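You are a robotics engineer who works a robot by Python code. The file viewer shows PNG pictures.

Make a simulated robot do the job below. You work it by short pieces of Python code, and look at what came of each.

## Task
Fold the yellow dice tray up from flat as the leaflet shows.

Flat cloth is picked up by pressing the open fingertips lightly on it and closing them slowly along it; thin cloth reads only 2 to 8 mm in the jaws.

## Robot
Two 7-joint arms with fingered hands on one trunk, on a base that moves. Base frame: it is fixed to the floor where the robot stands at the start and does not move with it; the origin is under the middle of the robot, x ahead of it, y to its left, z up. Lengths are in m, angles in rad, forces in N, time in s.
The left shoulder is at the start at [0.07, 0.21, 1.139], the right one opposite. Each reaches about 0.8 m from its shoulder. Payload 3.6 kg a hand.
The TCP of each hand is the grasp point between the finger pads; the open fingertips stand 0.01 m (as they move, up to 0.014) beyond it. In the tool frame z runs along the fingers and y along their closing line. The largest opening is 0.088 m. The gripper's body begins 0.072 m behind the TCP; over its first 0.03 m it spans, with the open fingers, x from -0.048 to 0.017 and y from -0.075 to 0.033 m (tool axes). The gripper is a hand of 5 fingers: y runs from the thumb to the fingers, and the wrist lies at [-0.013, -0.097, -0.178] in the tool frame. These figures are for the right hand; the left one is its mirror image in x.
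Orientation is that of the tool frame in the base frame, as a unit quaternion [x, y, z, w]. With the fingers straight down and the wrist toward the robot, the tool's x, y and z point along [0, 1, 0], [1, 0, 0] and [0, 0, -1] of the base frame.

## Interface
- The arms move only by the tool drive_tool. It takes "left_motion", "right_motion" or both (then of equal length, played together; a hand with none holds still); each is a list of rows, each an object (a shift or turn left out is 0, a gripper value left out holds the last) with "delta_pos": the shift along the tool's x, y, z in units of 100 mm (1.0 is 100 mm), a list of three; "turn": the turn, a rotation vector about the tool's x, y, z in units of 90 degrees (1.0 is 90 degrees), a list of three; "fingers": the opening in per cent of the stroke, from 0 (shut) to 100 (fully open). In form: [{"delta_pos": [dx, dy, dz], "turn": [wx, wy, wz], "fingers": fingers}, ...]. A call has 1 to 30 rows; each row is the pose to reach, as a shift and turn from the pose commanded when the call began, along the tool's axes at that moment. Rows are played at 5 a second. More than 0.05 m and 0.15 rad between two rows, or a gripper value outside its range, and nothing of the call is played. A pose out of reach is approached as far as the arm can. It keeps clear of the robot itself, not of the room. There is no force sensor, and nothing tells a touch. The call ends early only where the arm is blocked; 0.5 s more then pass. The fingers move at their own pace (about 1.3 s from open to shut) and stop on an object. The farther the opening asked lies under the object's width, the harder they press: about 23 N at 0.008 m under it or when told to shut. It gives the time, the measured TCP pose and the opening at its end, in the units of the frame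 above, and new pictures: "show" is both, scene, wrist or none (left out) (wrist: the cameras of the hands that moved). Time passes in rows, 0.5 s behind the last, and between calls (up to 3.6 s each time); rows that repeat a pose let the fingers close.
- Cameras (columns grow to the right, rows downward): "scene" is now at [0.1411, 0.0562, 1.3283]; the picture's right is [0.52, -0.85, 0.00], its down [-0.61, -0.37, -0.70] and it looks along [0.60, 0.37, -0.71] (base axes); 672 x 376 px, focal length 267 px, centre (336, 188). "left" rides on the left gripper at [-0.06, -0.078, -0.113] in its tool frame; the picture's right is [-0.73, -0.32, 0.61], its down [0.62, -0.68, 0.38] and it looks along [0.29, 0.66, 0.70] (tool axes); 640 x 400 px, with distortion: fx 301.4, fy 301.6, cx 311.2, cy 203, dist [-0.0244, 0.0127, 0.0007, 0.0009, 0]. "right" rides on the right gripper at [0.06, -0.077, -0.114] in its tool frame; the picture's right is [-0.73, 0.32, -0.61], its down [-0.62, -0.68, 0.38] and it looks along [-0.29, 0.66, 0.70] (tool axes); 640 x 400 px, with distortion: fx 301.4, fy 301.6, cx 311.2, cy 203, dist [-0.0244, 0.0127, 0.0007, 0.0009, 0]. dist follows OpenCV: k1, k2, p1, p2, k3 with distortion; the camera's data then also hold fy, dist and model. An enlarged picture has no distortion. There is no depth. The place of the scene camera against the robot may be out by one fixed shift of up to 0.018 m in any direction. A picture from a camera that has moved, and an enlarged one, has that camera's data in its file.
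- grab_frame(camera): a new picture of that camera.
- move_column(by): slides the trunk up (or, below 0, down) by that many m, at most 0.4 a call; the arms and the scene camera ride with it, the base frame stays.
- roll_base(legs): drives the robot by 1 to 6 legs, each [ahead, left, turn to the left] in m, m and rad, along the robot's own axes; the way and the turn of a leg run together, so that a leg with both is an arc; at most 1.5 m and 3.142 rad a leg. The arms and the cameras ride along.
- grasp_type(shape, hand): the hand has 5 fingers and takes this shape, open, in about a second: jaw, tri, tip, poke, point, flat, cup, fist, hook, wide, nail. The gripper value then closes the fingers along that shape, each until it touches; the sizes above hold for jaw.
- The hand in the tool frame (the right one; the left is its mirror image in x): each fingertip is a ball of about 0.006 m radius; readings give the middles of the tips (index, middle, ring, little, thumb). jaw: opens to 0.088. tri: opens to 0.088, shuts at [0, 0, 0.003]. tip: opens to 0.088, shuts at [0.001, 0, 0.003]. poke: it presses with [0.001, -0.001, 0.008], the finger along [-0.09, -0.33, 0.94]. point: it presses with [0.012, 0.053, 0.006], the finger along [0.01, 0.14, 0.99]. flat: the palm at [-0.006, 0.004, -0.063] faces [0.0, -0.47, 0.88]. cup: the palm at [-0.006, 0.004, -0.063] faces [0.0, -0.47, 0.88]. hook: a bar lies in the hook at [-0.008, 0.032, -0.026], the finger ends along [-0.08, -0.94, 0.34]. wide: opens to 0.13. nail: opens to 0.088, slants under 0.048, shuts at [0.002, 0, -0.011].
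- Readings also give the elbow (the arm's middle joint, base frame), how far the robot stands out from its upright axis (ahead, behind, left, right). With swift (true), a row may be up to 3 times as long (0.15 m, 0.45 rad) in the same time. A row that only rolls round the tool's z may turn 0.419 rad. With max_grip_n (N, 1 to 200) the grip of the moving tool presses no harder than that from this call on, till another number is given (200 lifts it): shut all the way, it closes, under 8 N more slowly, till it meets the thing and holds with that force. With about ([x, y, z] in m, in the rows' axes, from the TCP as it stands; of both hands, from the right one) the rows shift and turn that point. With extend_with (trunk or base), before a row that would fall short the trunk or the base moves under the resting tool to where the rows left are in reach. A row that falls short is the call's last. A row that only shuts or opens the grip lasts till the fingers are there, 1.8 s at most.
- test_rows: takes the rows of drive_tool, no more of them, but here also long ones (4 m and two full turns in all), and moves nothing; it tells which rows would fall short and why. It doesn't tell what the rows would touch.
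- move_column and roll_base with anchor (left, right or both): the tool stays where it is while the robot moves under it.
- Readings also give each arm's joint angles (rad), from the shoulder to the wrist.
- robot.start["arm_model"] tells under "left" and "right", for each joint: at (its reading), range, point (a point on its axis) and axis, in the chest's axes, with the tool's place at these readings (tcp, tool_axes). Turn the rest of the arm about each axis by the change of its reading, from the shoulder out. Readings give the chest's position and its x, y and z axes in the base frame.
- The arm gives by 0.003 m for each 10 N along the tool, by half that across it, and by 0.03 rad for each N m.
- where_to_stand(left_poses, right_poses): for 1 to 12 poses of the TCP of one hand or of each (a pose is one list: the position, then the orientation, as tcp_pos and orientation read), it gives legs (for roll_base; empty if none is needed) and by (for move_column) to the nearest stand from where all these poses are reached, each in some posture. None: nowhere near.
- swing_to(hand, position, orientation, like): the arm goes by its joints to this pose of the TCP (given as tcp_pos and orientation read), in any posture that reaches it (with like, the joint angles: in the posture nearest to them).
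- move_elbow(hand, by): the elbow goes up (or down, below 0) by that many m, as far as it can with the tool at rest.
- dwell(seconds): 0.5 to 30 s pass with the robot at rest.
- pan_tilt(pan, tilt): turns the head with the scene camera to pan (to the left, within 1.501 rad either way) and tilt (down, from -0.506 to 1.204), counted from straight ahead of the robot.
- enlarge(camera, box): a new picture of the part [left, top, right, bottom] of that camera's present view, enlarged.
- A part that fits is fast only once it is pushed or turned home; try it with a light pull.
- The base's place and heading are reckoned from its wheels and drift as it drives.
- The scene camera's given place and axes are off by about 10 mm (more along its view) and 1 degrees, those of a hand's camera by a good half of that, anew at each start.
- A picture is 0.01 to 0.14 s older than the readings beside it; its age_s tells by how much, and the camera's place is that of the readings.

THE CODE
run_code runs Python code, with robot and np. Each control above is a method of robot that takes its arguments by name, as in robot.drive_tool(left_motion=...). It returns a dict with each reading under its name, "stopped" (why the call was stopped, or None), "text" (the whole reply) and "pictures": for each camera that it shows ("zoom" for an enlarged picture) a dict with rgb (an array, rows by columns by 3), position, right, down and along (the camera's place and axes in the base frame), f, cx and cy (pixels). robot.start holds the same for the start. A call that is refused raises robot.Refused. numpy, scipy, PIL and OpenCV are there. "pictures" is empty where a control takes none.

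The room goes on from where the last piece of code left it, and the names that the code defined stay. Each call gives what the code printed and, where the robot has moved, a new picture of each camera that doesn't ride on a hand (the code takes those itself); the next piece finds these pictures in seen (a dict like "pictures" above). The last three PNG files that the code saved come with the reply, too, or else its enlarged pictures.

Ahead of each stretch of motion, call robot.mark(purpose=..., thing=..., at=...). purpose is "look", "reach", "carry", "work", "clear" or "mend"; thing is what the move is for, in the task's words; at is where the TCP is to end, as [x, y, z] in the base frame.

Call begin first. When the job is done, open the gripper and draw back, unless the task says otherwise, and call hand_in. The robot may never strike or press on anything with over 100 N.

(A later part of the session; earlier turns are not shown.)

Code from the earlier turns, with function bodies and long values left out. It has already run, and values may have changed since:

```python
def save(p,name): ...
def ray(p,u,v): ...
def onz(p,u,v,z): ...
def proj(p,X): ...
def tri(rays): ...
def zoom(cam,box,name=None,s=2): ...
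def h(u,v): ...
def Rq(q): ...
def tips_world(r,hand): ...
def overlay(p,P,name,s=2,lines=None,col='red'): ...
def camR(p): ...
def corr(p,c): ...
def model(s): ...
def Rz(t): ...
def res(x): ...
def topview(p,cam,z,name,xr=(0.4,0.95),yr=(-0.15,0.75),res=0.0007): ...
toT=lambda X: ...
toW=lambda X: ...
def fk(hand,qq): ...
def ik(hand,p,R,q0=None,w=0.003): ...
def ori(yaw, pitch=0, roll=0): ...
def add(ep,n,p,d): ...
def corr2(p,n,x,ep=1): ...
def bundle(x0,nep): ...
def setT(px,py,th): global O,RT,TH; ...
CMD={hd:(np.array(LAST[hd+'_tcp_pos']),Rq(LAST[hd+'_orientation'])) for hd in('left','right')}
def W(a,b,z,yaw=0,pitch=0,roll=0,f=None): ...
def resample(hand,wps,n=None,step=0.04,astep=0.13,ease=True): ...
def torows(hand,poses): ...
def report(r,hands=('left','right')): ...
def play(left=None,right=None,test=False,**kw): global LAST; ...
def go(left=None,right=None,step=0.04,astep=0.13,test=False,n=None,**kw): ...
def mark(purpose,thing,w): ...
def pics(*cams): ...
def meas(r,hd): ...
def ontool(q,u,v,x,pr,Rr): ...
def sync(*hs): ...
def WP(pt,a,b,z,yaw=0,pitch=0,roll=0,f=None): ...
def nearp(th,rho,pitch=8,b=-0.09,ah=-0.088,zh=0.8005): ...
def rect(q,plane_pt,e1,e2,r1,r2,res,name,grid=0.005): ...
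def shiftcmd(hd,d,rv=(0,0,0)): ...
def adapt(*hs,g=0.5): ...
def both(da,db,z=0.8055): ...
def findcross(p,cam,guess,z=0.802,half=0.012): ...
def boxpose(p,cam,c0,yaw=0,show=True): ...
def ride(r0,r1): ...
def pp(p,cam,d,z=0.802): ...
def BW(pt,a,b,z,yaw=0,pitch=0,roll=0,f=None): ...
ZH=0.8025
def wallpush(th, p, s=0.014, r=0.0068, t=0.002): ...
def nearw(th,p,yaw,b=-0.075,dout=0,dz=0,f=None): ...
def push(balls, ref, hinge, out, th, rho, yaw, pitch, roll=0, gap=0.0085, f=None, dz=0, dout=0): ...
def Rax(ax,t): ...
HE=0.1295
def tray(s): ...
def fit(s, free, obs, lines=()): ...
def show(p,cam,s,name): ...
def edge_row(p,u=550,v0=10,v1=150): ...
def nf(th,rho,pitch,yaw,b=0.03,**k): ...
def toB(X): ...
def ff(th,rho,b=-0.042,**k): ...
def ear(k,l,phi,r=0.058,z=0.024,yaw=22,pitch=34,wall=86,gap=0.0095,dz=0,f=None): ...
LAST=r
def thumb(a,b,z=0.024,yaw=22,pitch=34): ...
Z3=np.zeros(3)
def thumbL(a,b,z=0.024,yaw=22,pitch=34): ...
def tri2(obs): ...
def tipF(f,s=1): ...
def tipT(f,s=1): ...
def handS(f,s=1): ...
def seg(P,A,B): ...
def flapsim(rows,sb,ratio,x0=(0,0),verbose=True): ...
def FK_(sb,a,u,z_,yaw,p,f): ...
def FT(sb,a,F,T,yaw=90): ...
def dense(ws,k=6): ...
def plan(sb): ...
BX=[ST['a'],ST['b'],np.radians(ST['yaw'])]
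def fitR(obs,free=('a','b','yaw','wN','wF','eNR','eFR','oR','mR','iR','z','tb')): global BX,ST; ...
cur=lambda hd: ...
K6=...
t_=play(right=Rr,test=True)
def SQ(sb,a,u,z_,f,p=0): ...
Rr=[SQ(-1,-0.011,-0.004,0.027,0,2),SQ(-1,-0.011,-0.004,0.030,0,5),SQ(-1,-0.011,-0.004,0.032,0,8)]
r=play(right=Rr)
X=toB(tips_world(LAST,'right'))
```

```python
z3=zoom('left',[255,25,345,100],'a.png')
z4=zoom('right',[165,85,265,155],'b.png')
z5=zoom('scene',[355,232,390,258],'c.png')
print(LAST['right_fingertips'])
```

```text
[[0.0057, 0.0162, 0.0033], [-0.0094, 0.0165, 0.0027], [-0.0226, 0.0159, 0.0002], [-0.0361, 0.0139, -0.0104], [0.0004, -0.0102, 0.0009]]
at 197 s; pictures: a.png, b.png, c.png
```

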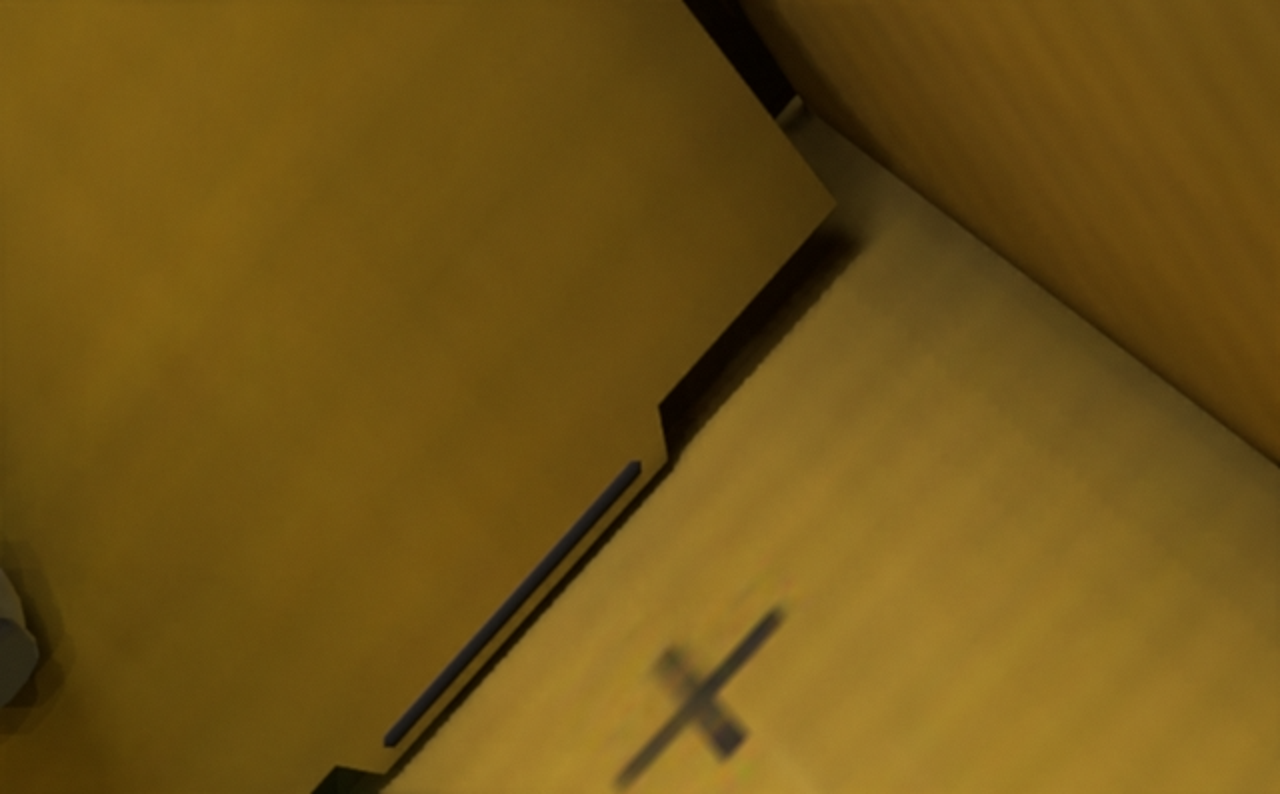

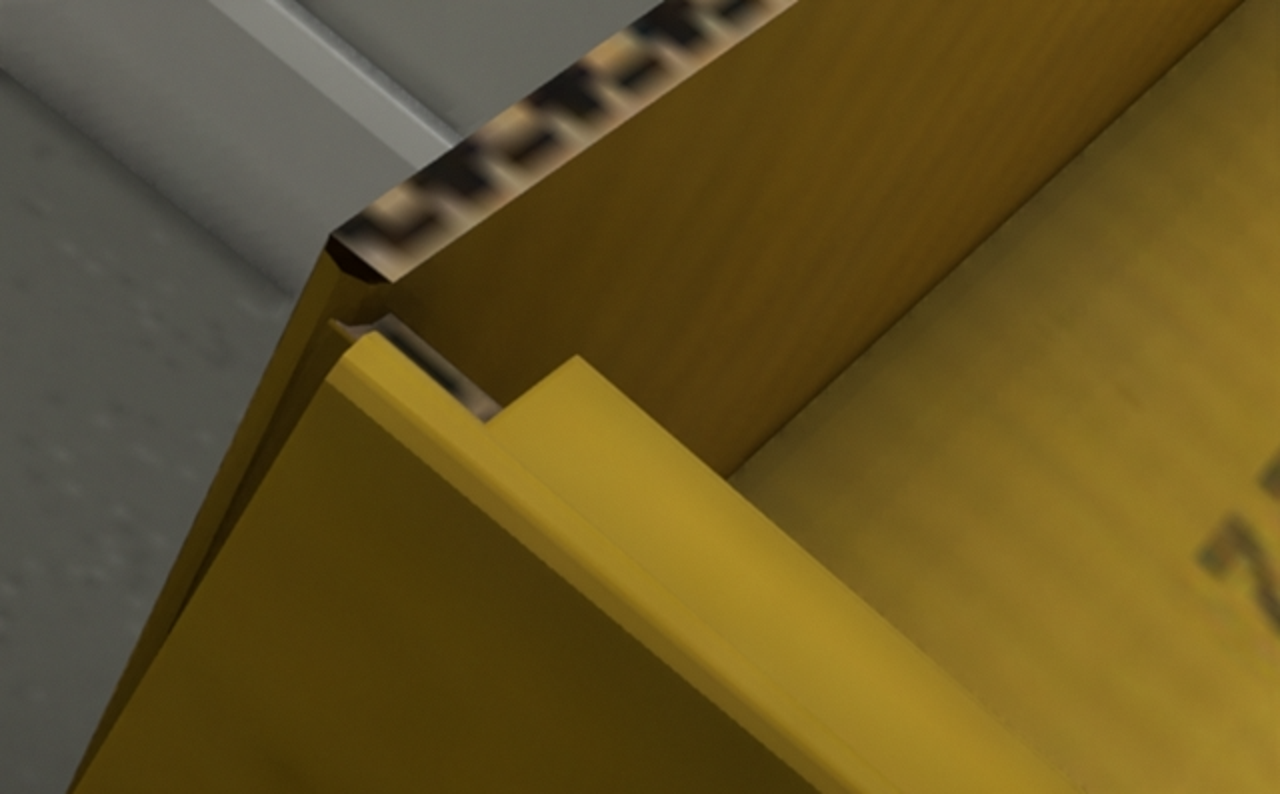

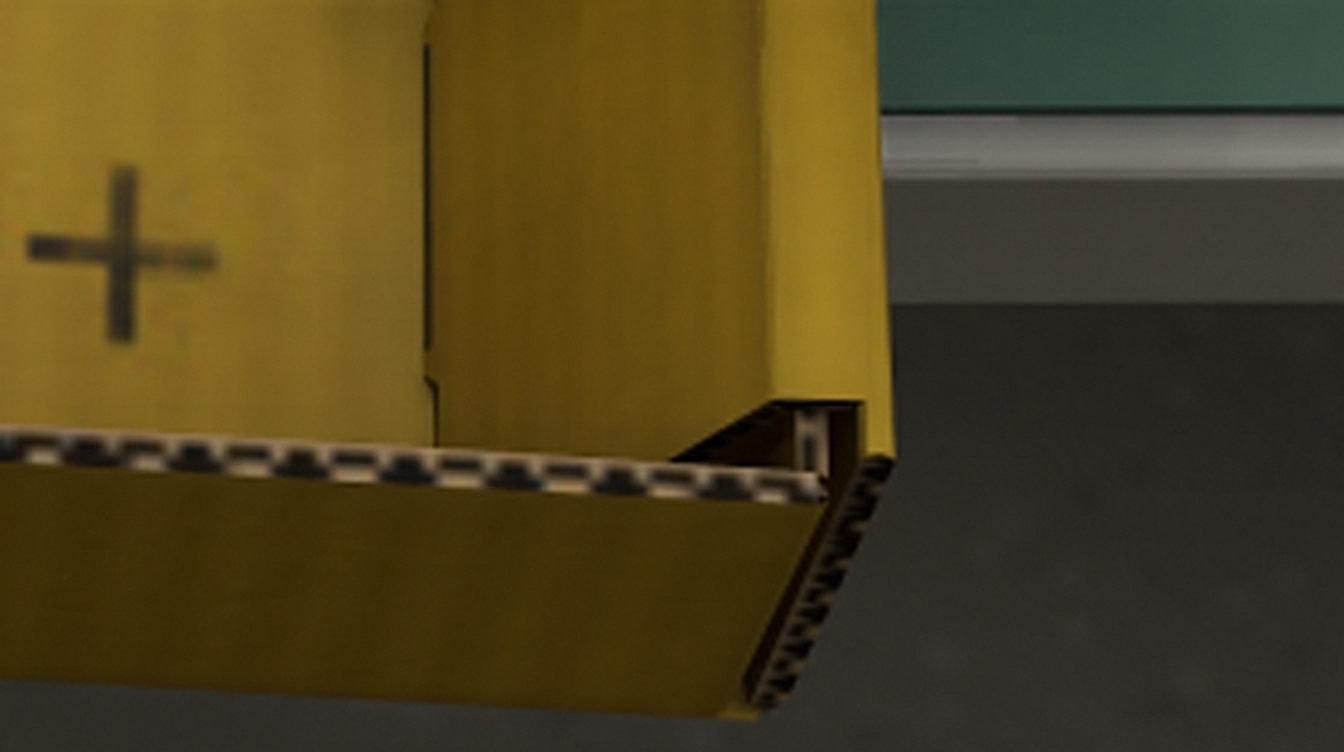

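```python
def uz(X,sb=-1): X=toB(X);return np.round([X[0],sb*X[1]-HE,X[2]-ZH],4)
for n,a,b in(('outer top inner edge',(866,455),(375,332)),('outer top outer edge',(894,459),(343,355)),('bridge start',(863,401),(487,422)),('inner top',(772,401),(577,356)),('wall top inner corner',(822,476),(393,283))):
    X,e=tri2([(z5,'scene',a),(z4,'right',b)]);print(n,uz(X),e)
for n,a,b in(('tab corner',(428,380),(668,460)),('cross',(123,253),(703,698)),('bead end',(428,348),(636,467))):
    X,e=tri2([(z5,'scene',a),(z3,'left',b)]);print(n,uz(X),e)
```

```text
outer top inner edge [-0.0881 -0.0017  0.0559] [np.float64(0.2), np.float64(0.2)]
outer top outer edge [-0.0882  0.0003  0.056 ] [np.float64(0.1), np.float64(0.1)]
bridge start [-0.084  -0.0018  0.056 ] [np.float64(0.2), np.float64(0.2)]
inner top [-0.0841 -0.0083  0.0551] [np.float64(0.3), np.float64(0.3)]
wall top inner corner [-0.0894 -0.0049  0.0551] [np.float64(0.0), np.float64(0.0)]
tab corner [-0.061  -0.028  -0.0012] [np.float64(0.2), np.float64(0.2)]
cross [-0.0516 -0.0531 -0.0016] [np.float64(0.2), np.float64(0.2)]
bead end [-0.0589 -0.0282  0.0004] [np.float64(0.2), np.float64(0.2)]
at 197 s; pictures: none, as the robot has not moved
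```

```python
Rr=[SQ(-1,-0.011,-0.008,0.031,18,6),SQ(-1,-0.011,-0.011,0.026,28,2),SQ(-1,-0.011,-0.013,0.019,34,-3),SQ(-1,-0.011,-0.0135,0.0145,35,-6),SQ(-1,-0.011,-0.0125,0.014,26,-6),
    SQ(-1,-0.011,-0.010,0.0145,14,-4),SQ(-1,-0.011,-0.008,0.015,2,-1),SQ(-1,-0.011,-0.006,0.0155,0,2),SQ(-1,-0.011,-0.0045,0.016,0,4)]
mark('work','right inner wall and tabs of the yellow dice tray',Rr[-1])
r=play(right=Rr)
z=zoom('scene',[320,165,410,260],'a.png')
z2=zoom('left',[190,0,370,150],'b.png')
P=pics('right')
X=toB(tips_world(LAST,'right'));print(np.c_[X[:,0],-X[:,1]-HE,X[:,2]-ZH].round(4));print(LAST['right_fingertips'])
```

```text
t 199.0 stopped: None
left T [-0.1292 -0.0072  0.8115] err mm [-0.  -0.5  5.5] rot [-0.017 -0.005  0.   ] w 0.0778 q [0.642, 0.536, -0.976, 1.531, 1.368, -1.147, -1.04] elbow [-0.33  0.28  1.02]
right T [-0.1489 -0.1726  0.8179] err mm [-1.9  0.3 -0.6] rot [ 0.002 -0.004  0.003] w 0.0126 q [0.663, 0.771, -1.11, 1.698, -1.653, 0.913, 2.218] elbow [-0.35 -0.47  1.05]
NOTE ["right joints allow a turn about the tool's z of: [0.524, -4.712]"]
[[-0.02   -0.0164  0.0141]
 [-0.0039 -0.016   0.0138]
 [ 0.0096 -0.0171  0.0173]
 [ 0.0226 -0.0156  0.0264]
 [-0.0129  0.0018  0.0154]]
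[[0.007, 0.0117, 0.0021], [-0.0091, 0.0112, 0.0024], [-0.0226, 0.0125, -0.0009], [-0.0356, 0.0116, -0.01], [0.0, -0.0064, -0.0005]]
at 200 s; pictures: scene, a.png, b.png, right.png
```

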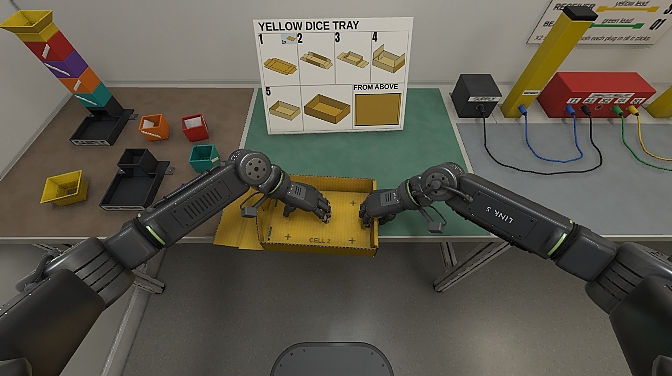

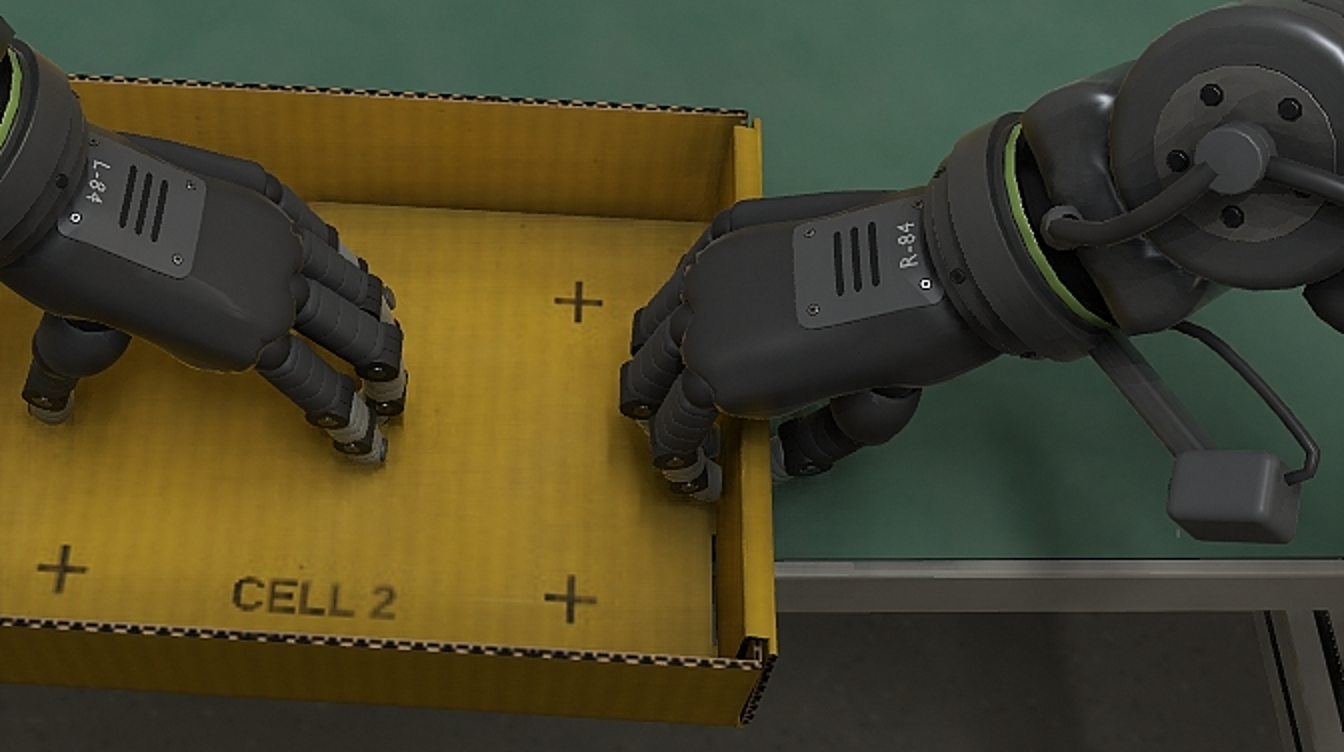

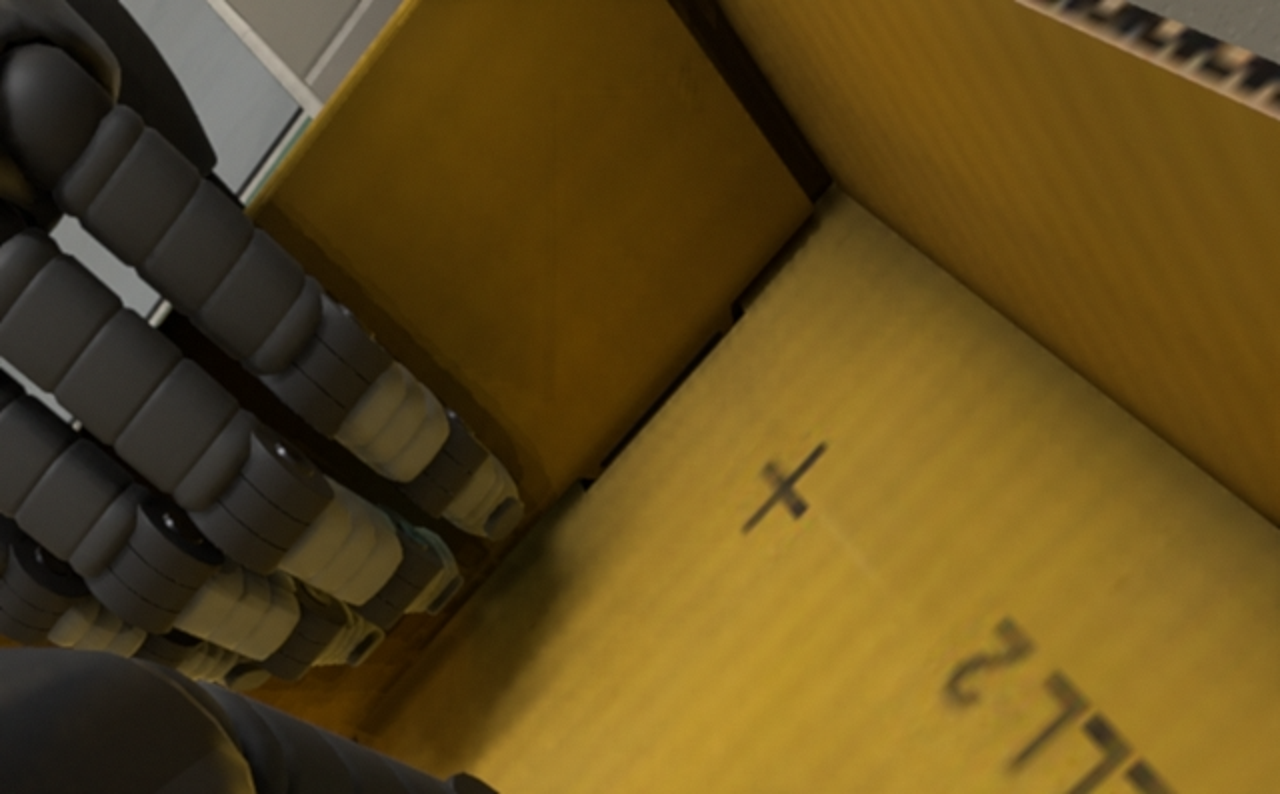

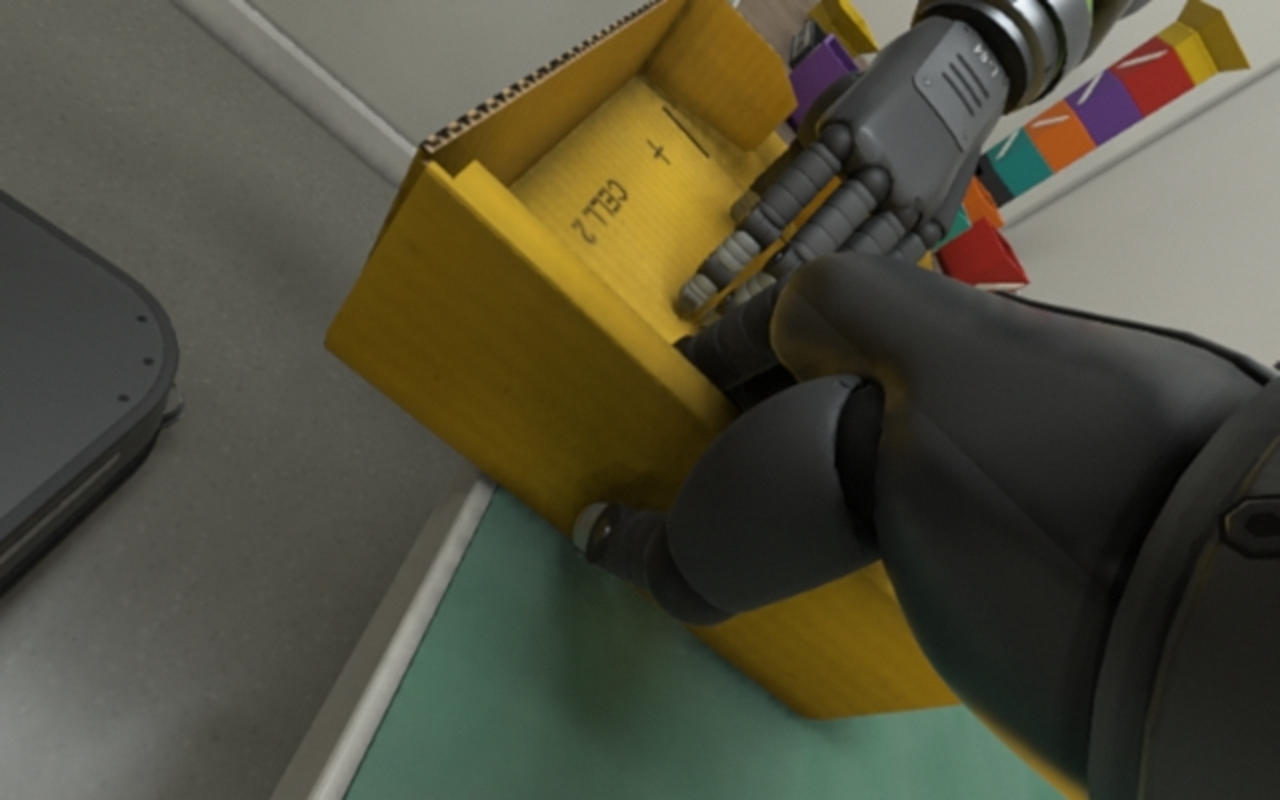

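```python
z3=zoom('left',[255,25,345,100],'c.png')
Rr=[SQ(-1,-0.012,-0.0055,0.0135,0,2),SQ(-1,-0.012,-0.0055,0.0105,0,0),SQ(-1,-0.012,-0.0055,0.008,0,-2)]
mark('work','right tabs of the yellow dice tray',Rr[-1])
r=play(right=Rr)
z=zoom('scene',[345,170,400,260],'a.png')
z2=zoom('left',[255,25,345,100],'b.png')
X=toB(tips_world(LAST,'right'));print(np.c_[X[:,0],-X[:,1]-HE,X[:,2]-ZH].round(4));print(LAST['right_fingertips'])
```

```text
t 203.1 stopped: None
left T [-0.1294 -0.0069  0.8111] err mm [-0.3 -0.3  5.1] rot [-0.017 -0.007  0.   ] w 0.0784 q [0.642, 0.536, -0.976, 1.527, 1.368, -1.147, -1.044] elbow [-0.33  0.28  1.02]
right T [-0.1487 -0.1716  0.8179] err mm [-0.9  0.2  7.4] rot [ 0.004 -0.008 -0.004] w 0.0101 q [0.709, 0.745, -1.154, 1.716, -1.778, 0.967, 2.351] elbow [-0.35 -0.47  1.05]
NOTE ["right joints allow a turn about the tool's z of: [0.873, -4.887]"]
[[-0.0189 -0.015   0.0129]
 [-0.0043 -0.0154  0.0129]
 [ 0.0104 -0.0163  0.0162]
 [ 0.0214 -0.0166  0.0265]
 [-0.0119  0.0006  0.0149]]
[[0.0061, 0.0094, 0.0022], [-0.0085, 0.0099, 0.0023], [-0.0232, 0.0107, -0.001], [-0.0343, 0.0108, -0.0112], [-0.001, -0.0062, 0.0007]]
at 204 s; pictures: scene, c.png, a.png, b.png
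```

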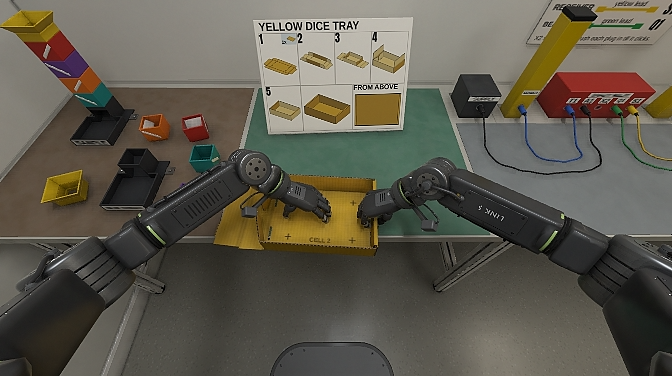

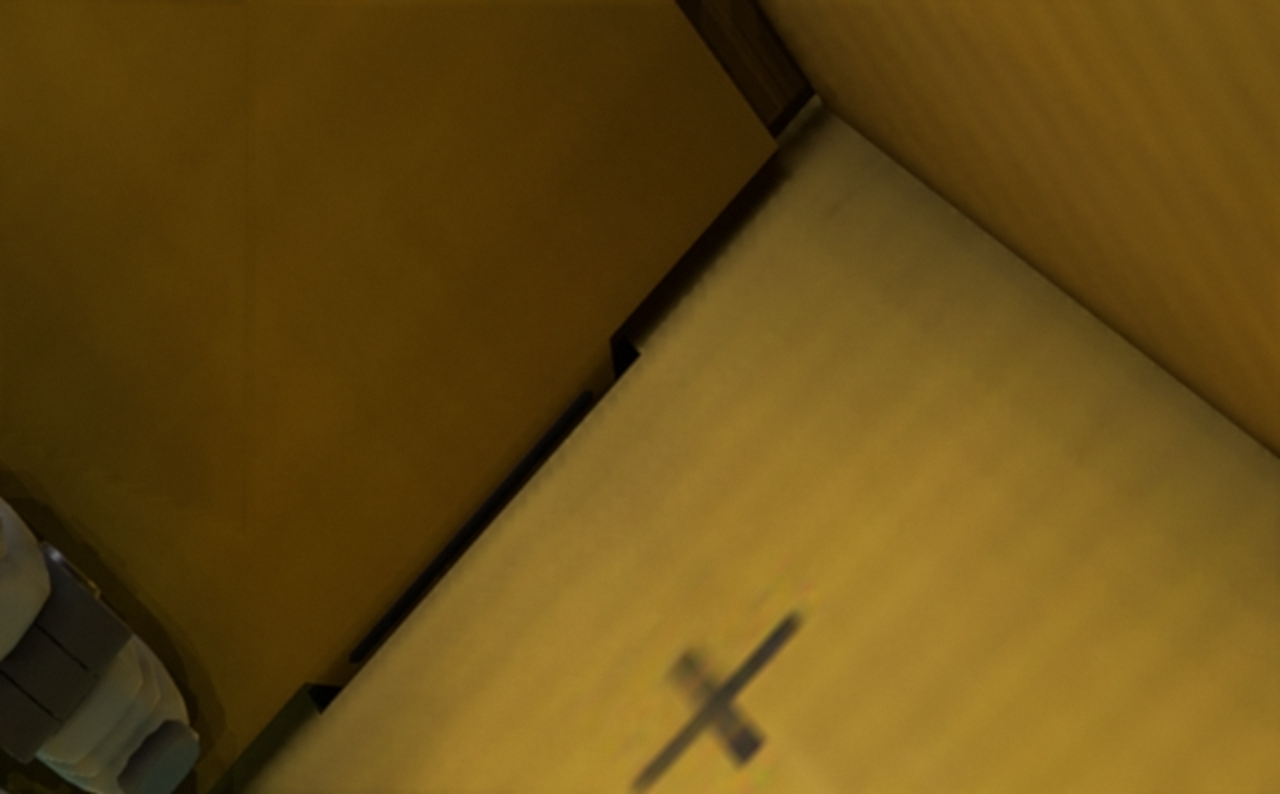

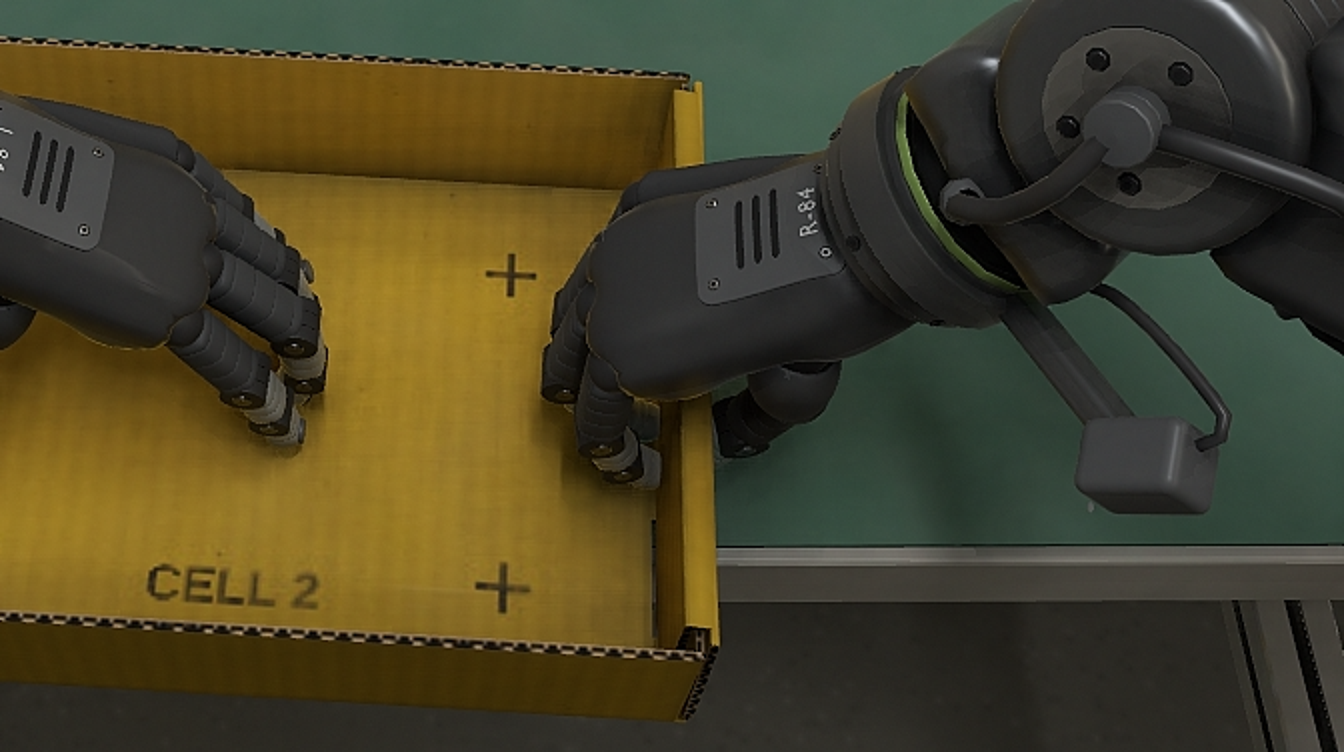

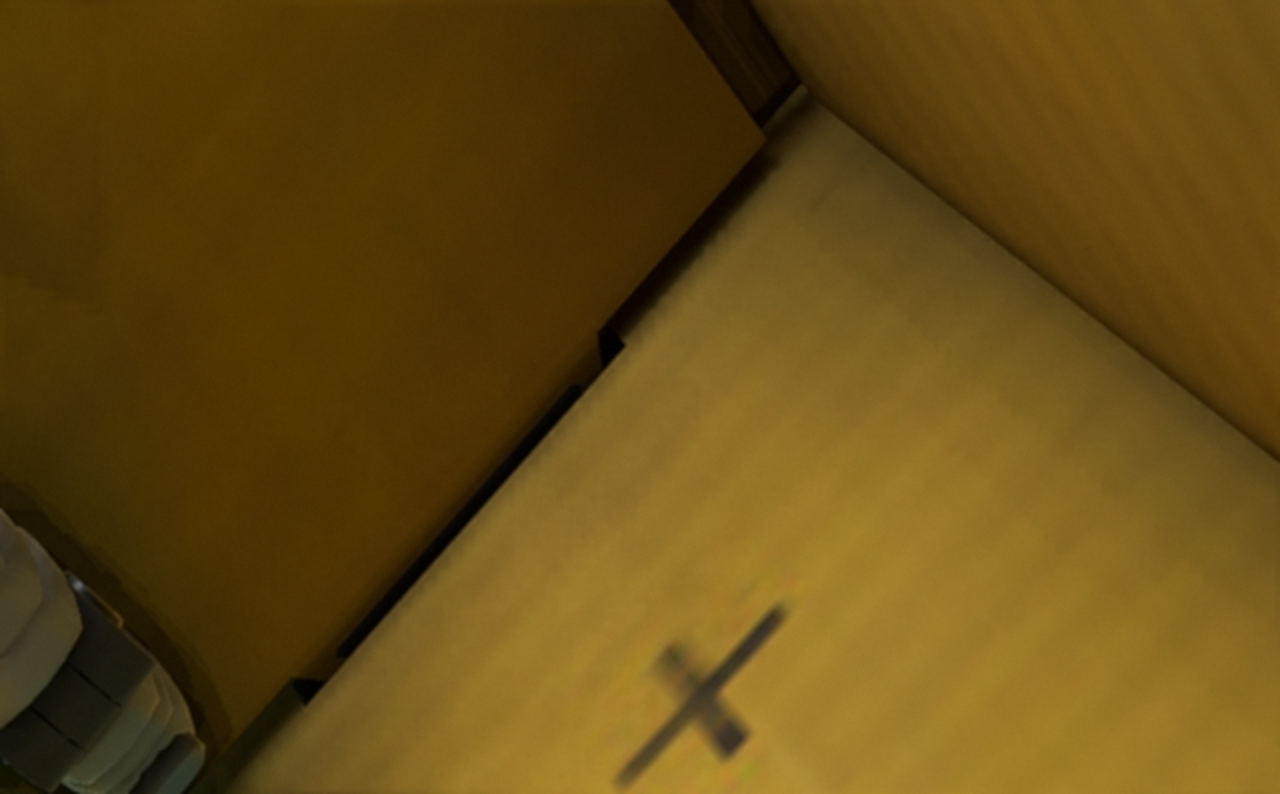

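```python
z4=zoom('right',[180,45,280,115],'b.png')
z5=zoom('scene',[355,232,390,258],'c.png')
z6=zoom('scene',[355,172,390,198],'a.png')
```

```text
at 206 s; pictures: b.png, c.png, a.png
```

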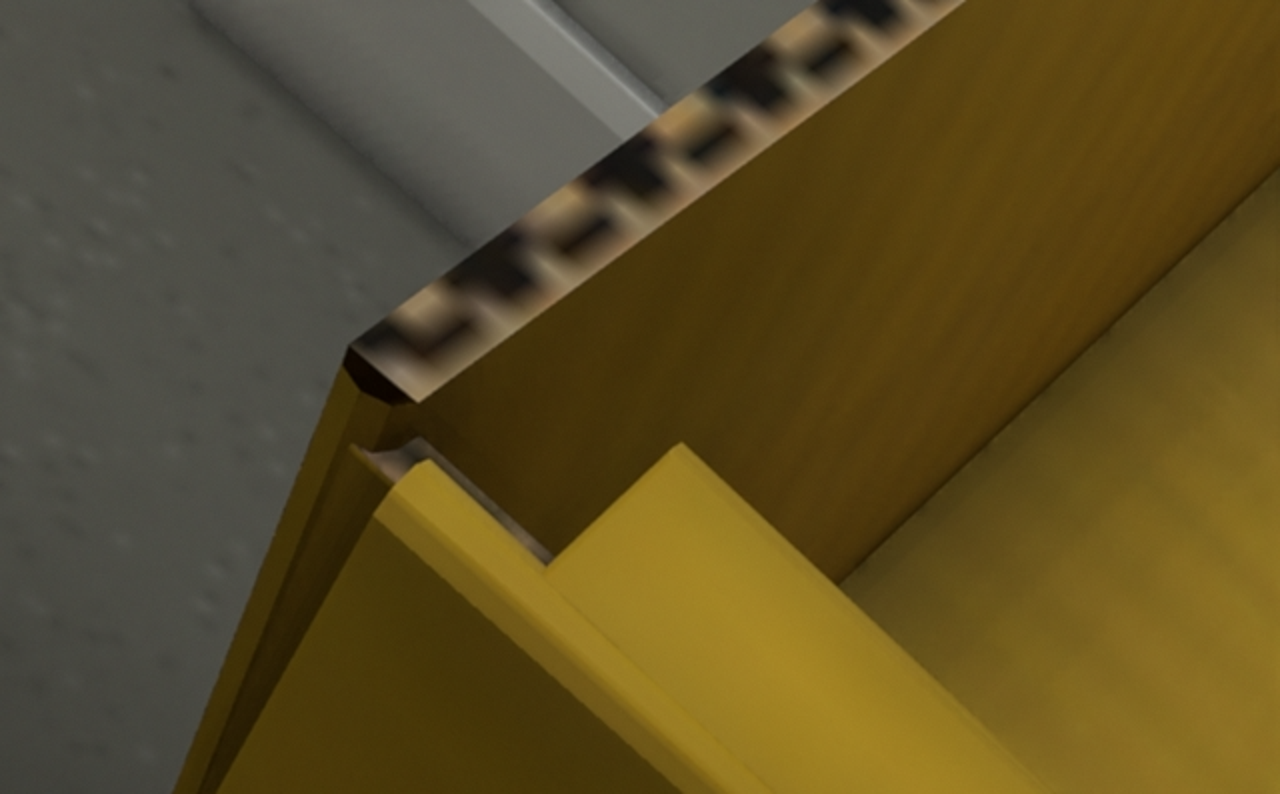

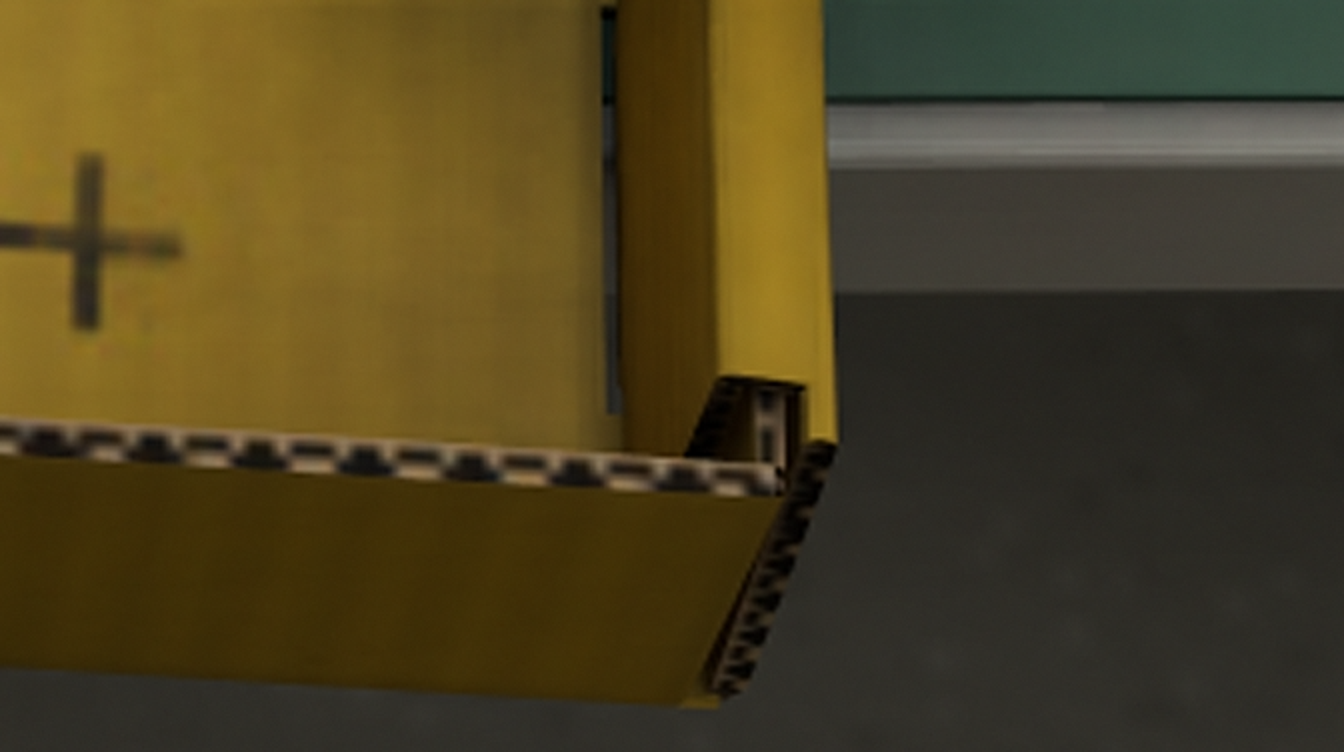

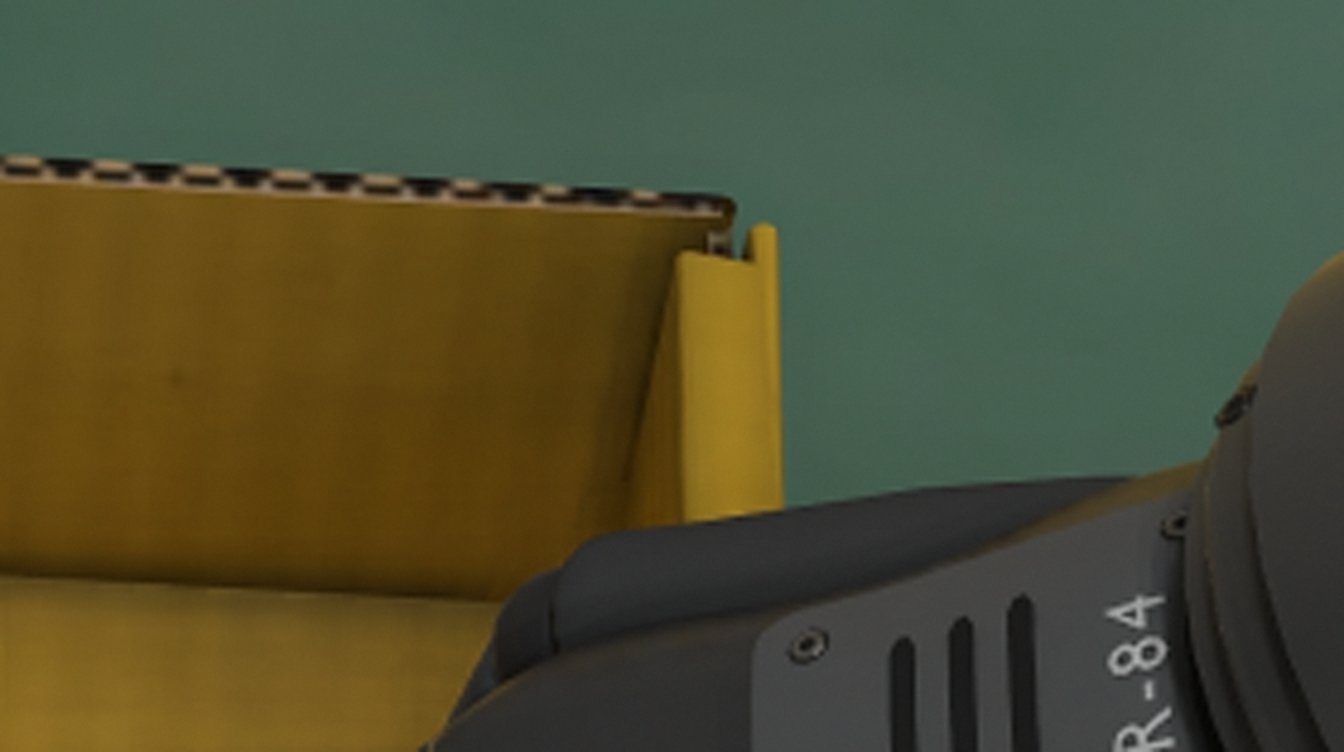

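```python
zs=zoom('scene',[250,160,410,270],'a.png')
zb=zoom('right',[350,0,520,150],'b.png')
BX0=list(BX)
def planL():
    sb=1
    return [FK_(sb,-0.066,0.074,-0.036,35,52,100),FK_(sb,-0.059,0.074,-0.012,37,52,100),FK_(sb,-0.054,0.073,0.008,44,53,98),FK_(sb,-0.048,0.067,0.027,53,54,90),FK_(sb,-0.042,0.057,0.043,62,54,78),FK_(sb,-0.034,0.044,0.056,70,54,66),FK_(sb,-0.026,0.030,0.067,78,54,58),FK_(sb,-0.02,0.018,0.085,84,55,60),FT(sb,-0.012,(0.003,0.102),(0.043,0.046)),FT(sb,-0.008,(-0.015,0.107),(0.025,0.050)),FT(sb,-0.006,(-0.026,0.104),(0.014,0.049)),FT(sb,-0.005,(-0.038,0.094),(0.007,0.046)),FT(sb,-0.003,(-0.0475,0.079),(0.006,0.043)),FT(sb,-0.002,(-0.042,0.044),(0.0085,0.036))]
for bb in(-0.048,-0.09,-0.12):
    BX=[-0.128,bb,np.radians(4)];o_=[]
    for p,R,f in planL():
        S,N=handS(f,-1);XT=toT(p+S[:,:3]@R.T);lo=np.array([-0.12,0.24,0.7]);hi=np.array([0.08,0.6,0.86])
        d=np.linalg.norm(np.maximum(0,np.maximum(lo-XT,XT-hi)),axis=1)-S[:,3]
        tc=np.hypot(np.maximum(-0.176-XT[:,0],0),np.maximum(XT[:,2]-0.8,0))-S[:,3]
        o_.append((round(d.min()*1000),round(tc.min()*1000)))
    print(bb,o_)
BX=BX0
```

```text
-0.048 [(100, 21), (93, 14), (86, 12), (80, 25), (71, 34), (61, 18), (40, 14), (25, 29), (13, 43), (13, 47), (12, 46), (27, 43), (54, 40), (97, 33)]
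-0.09 [(127, 21), (122, 14), (114, 12), (104, 25), (93, 34), (70, 18), (46, 14), (29, 29), (14, 43), (13, 47), (13, 46), (30, 43), (66, 40), (128, 33)]
-0.12 [(150, 21), (144, 14), (135, 12), (122, 25), (105, 34), (81, 18), (55, 14), (32, 29), (14, 43), (17, 47), (22, 46), (42, 43), (80, 40), (148, 33)]
at 209 s; pictures: a.png, b.png
```

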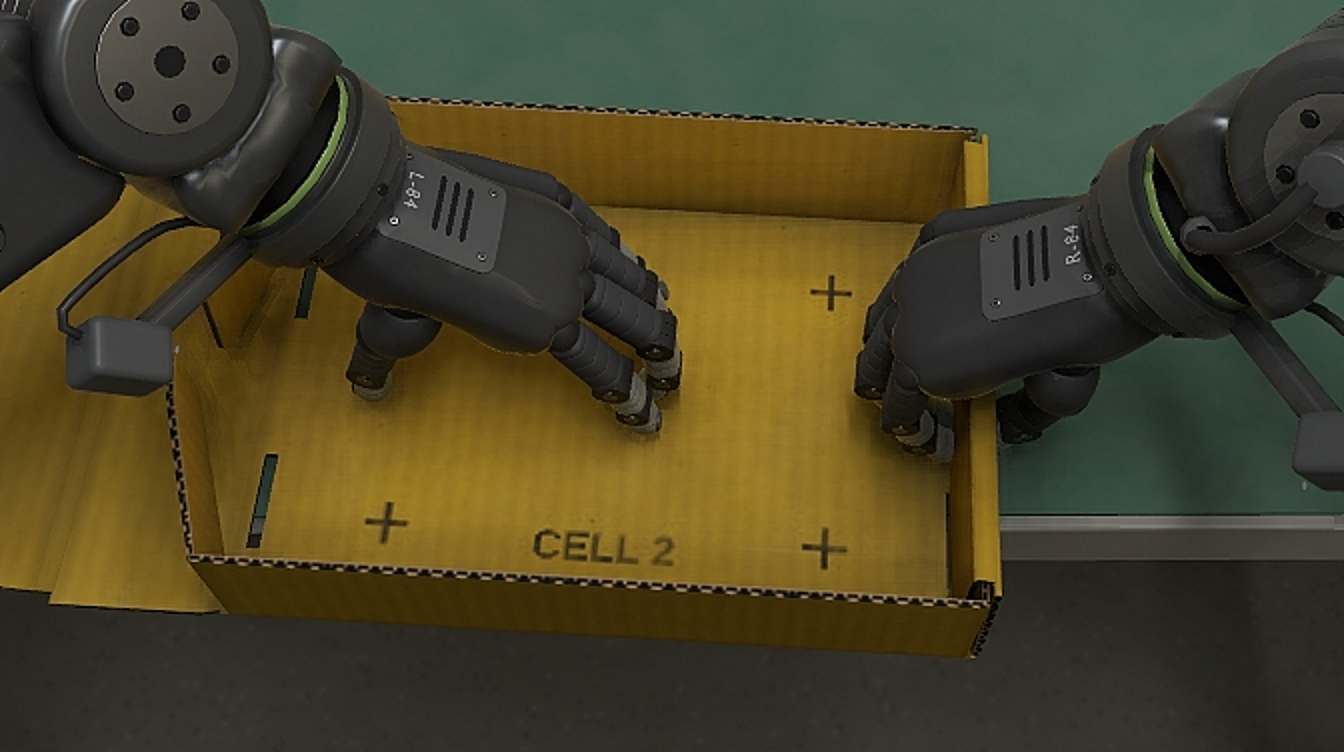

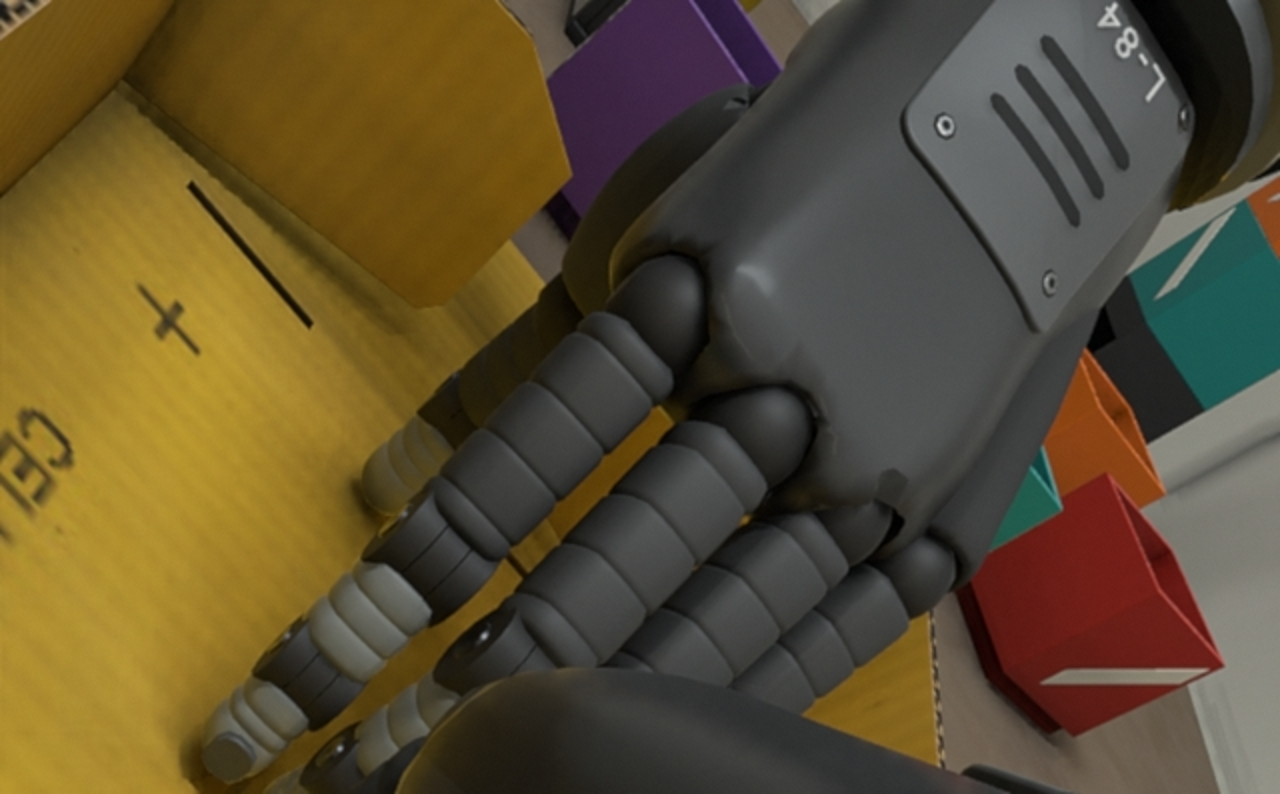

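```python
BX0=list(BX);BX1=[-0.128,-0.06,np.radians(4)]
Rr=[SQ(-1,-0.012,-0.0055,0.0115,0,-1),SQ(-1,-0.012,-0.0055,0.014,0,0),SQ(-1,-0.012,-0.0055,0.0148,0,0),SQ(-1,-0.012,-0.0055,0.015,0,0)]
l0=[BW(Z3,-0.002,0.04,0.815,-90,0),BW(Z3,-0.002,0.041,0.84,-89,1),BW(Z3,-0.004,0.045,0.872,-86,3),BW(Z3,-0.012,0.06,0.895,-80,8)]
for t in(0.1,0.3,0.52,0.74,0.92,1.0):
    BX=[BX0[i]+t*(BX1[i]-BX0[i]) for i in range(3)];Rr.append(SQ(-1,-0.012,-0.0055,0.015,0,0))
BX=BX1
sv=CMD['left'];CMD['left']=l0[-1][:2]
l1=resample('left',[BW(Z3,-0.03,0.10,0.90,-72,15),BW(Z3,-0.085,0.15,0.895,-58,26)],6,ease=False);CMD['left']=sv
Lr=l0+l1
mark('carry','yellow dice tray',Rr[-1])
t_=play(left=Lr,right=Rr,test=True)
if 'every row' in t_['text']:
    r=play(left=Lr,right=Rr)
    z=zoom('scene',[220,150,440,290],'a.png')
    P=pics('left','right')
```

```text
every row is in reach
left fingertips at the last pose, as now bent (base frame): [[0.446, 0.282, 0.915], [0.456, 0.291, 0.913], [0.464, 0.303, 0.917], [0.466, 0.318, 0.931], [0.382, 0.344, 0.872]]
right fingertips at the last pose, as now bent (base frame): [[0.56, 0.083, 0.817], [0.571, 0.087, 0.817], [0.584, 0.092, 0.82], [0.595, 0.096, 0.83], [0.569, 0.069, 0.818]]
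t 211.6 stopped: None
left T [-0.2235  0.0825  0.8955] err mm [-0.2 -1.2  0.5] rot [ 0.001  0.001 -0.002] w 0.0781 q [-0.162, 1.208, -0.531, 2.272, 1.108, -0.244, -0.312] elbow [-0.51  0.43  1.1 ]
right T [-0.1314 -0.1817  0.8177] err mm [-0.1  2.8  0.2] rot [ 0.004 -0.002 -0.003] w 0.0099 q [0.742, 0.721, -1.127, 1.595, -1.613, 1.045, 2.091] elbow [-0.34 -0.46  1.05]
NOTE ["left joints allow a turn about the tool's z of: [0.0, -1.396]", "right joints allow a turn about the tool's z of: [1.047, -4.712]"]
at 213 s; pictures: scene, a.png, left.png, right.png
```

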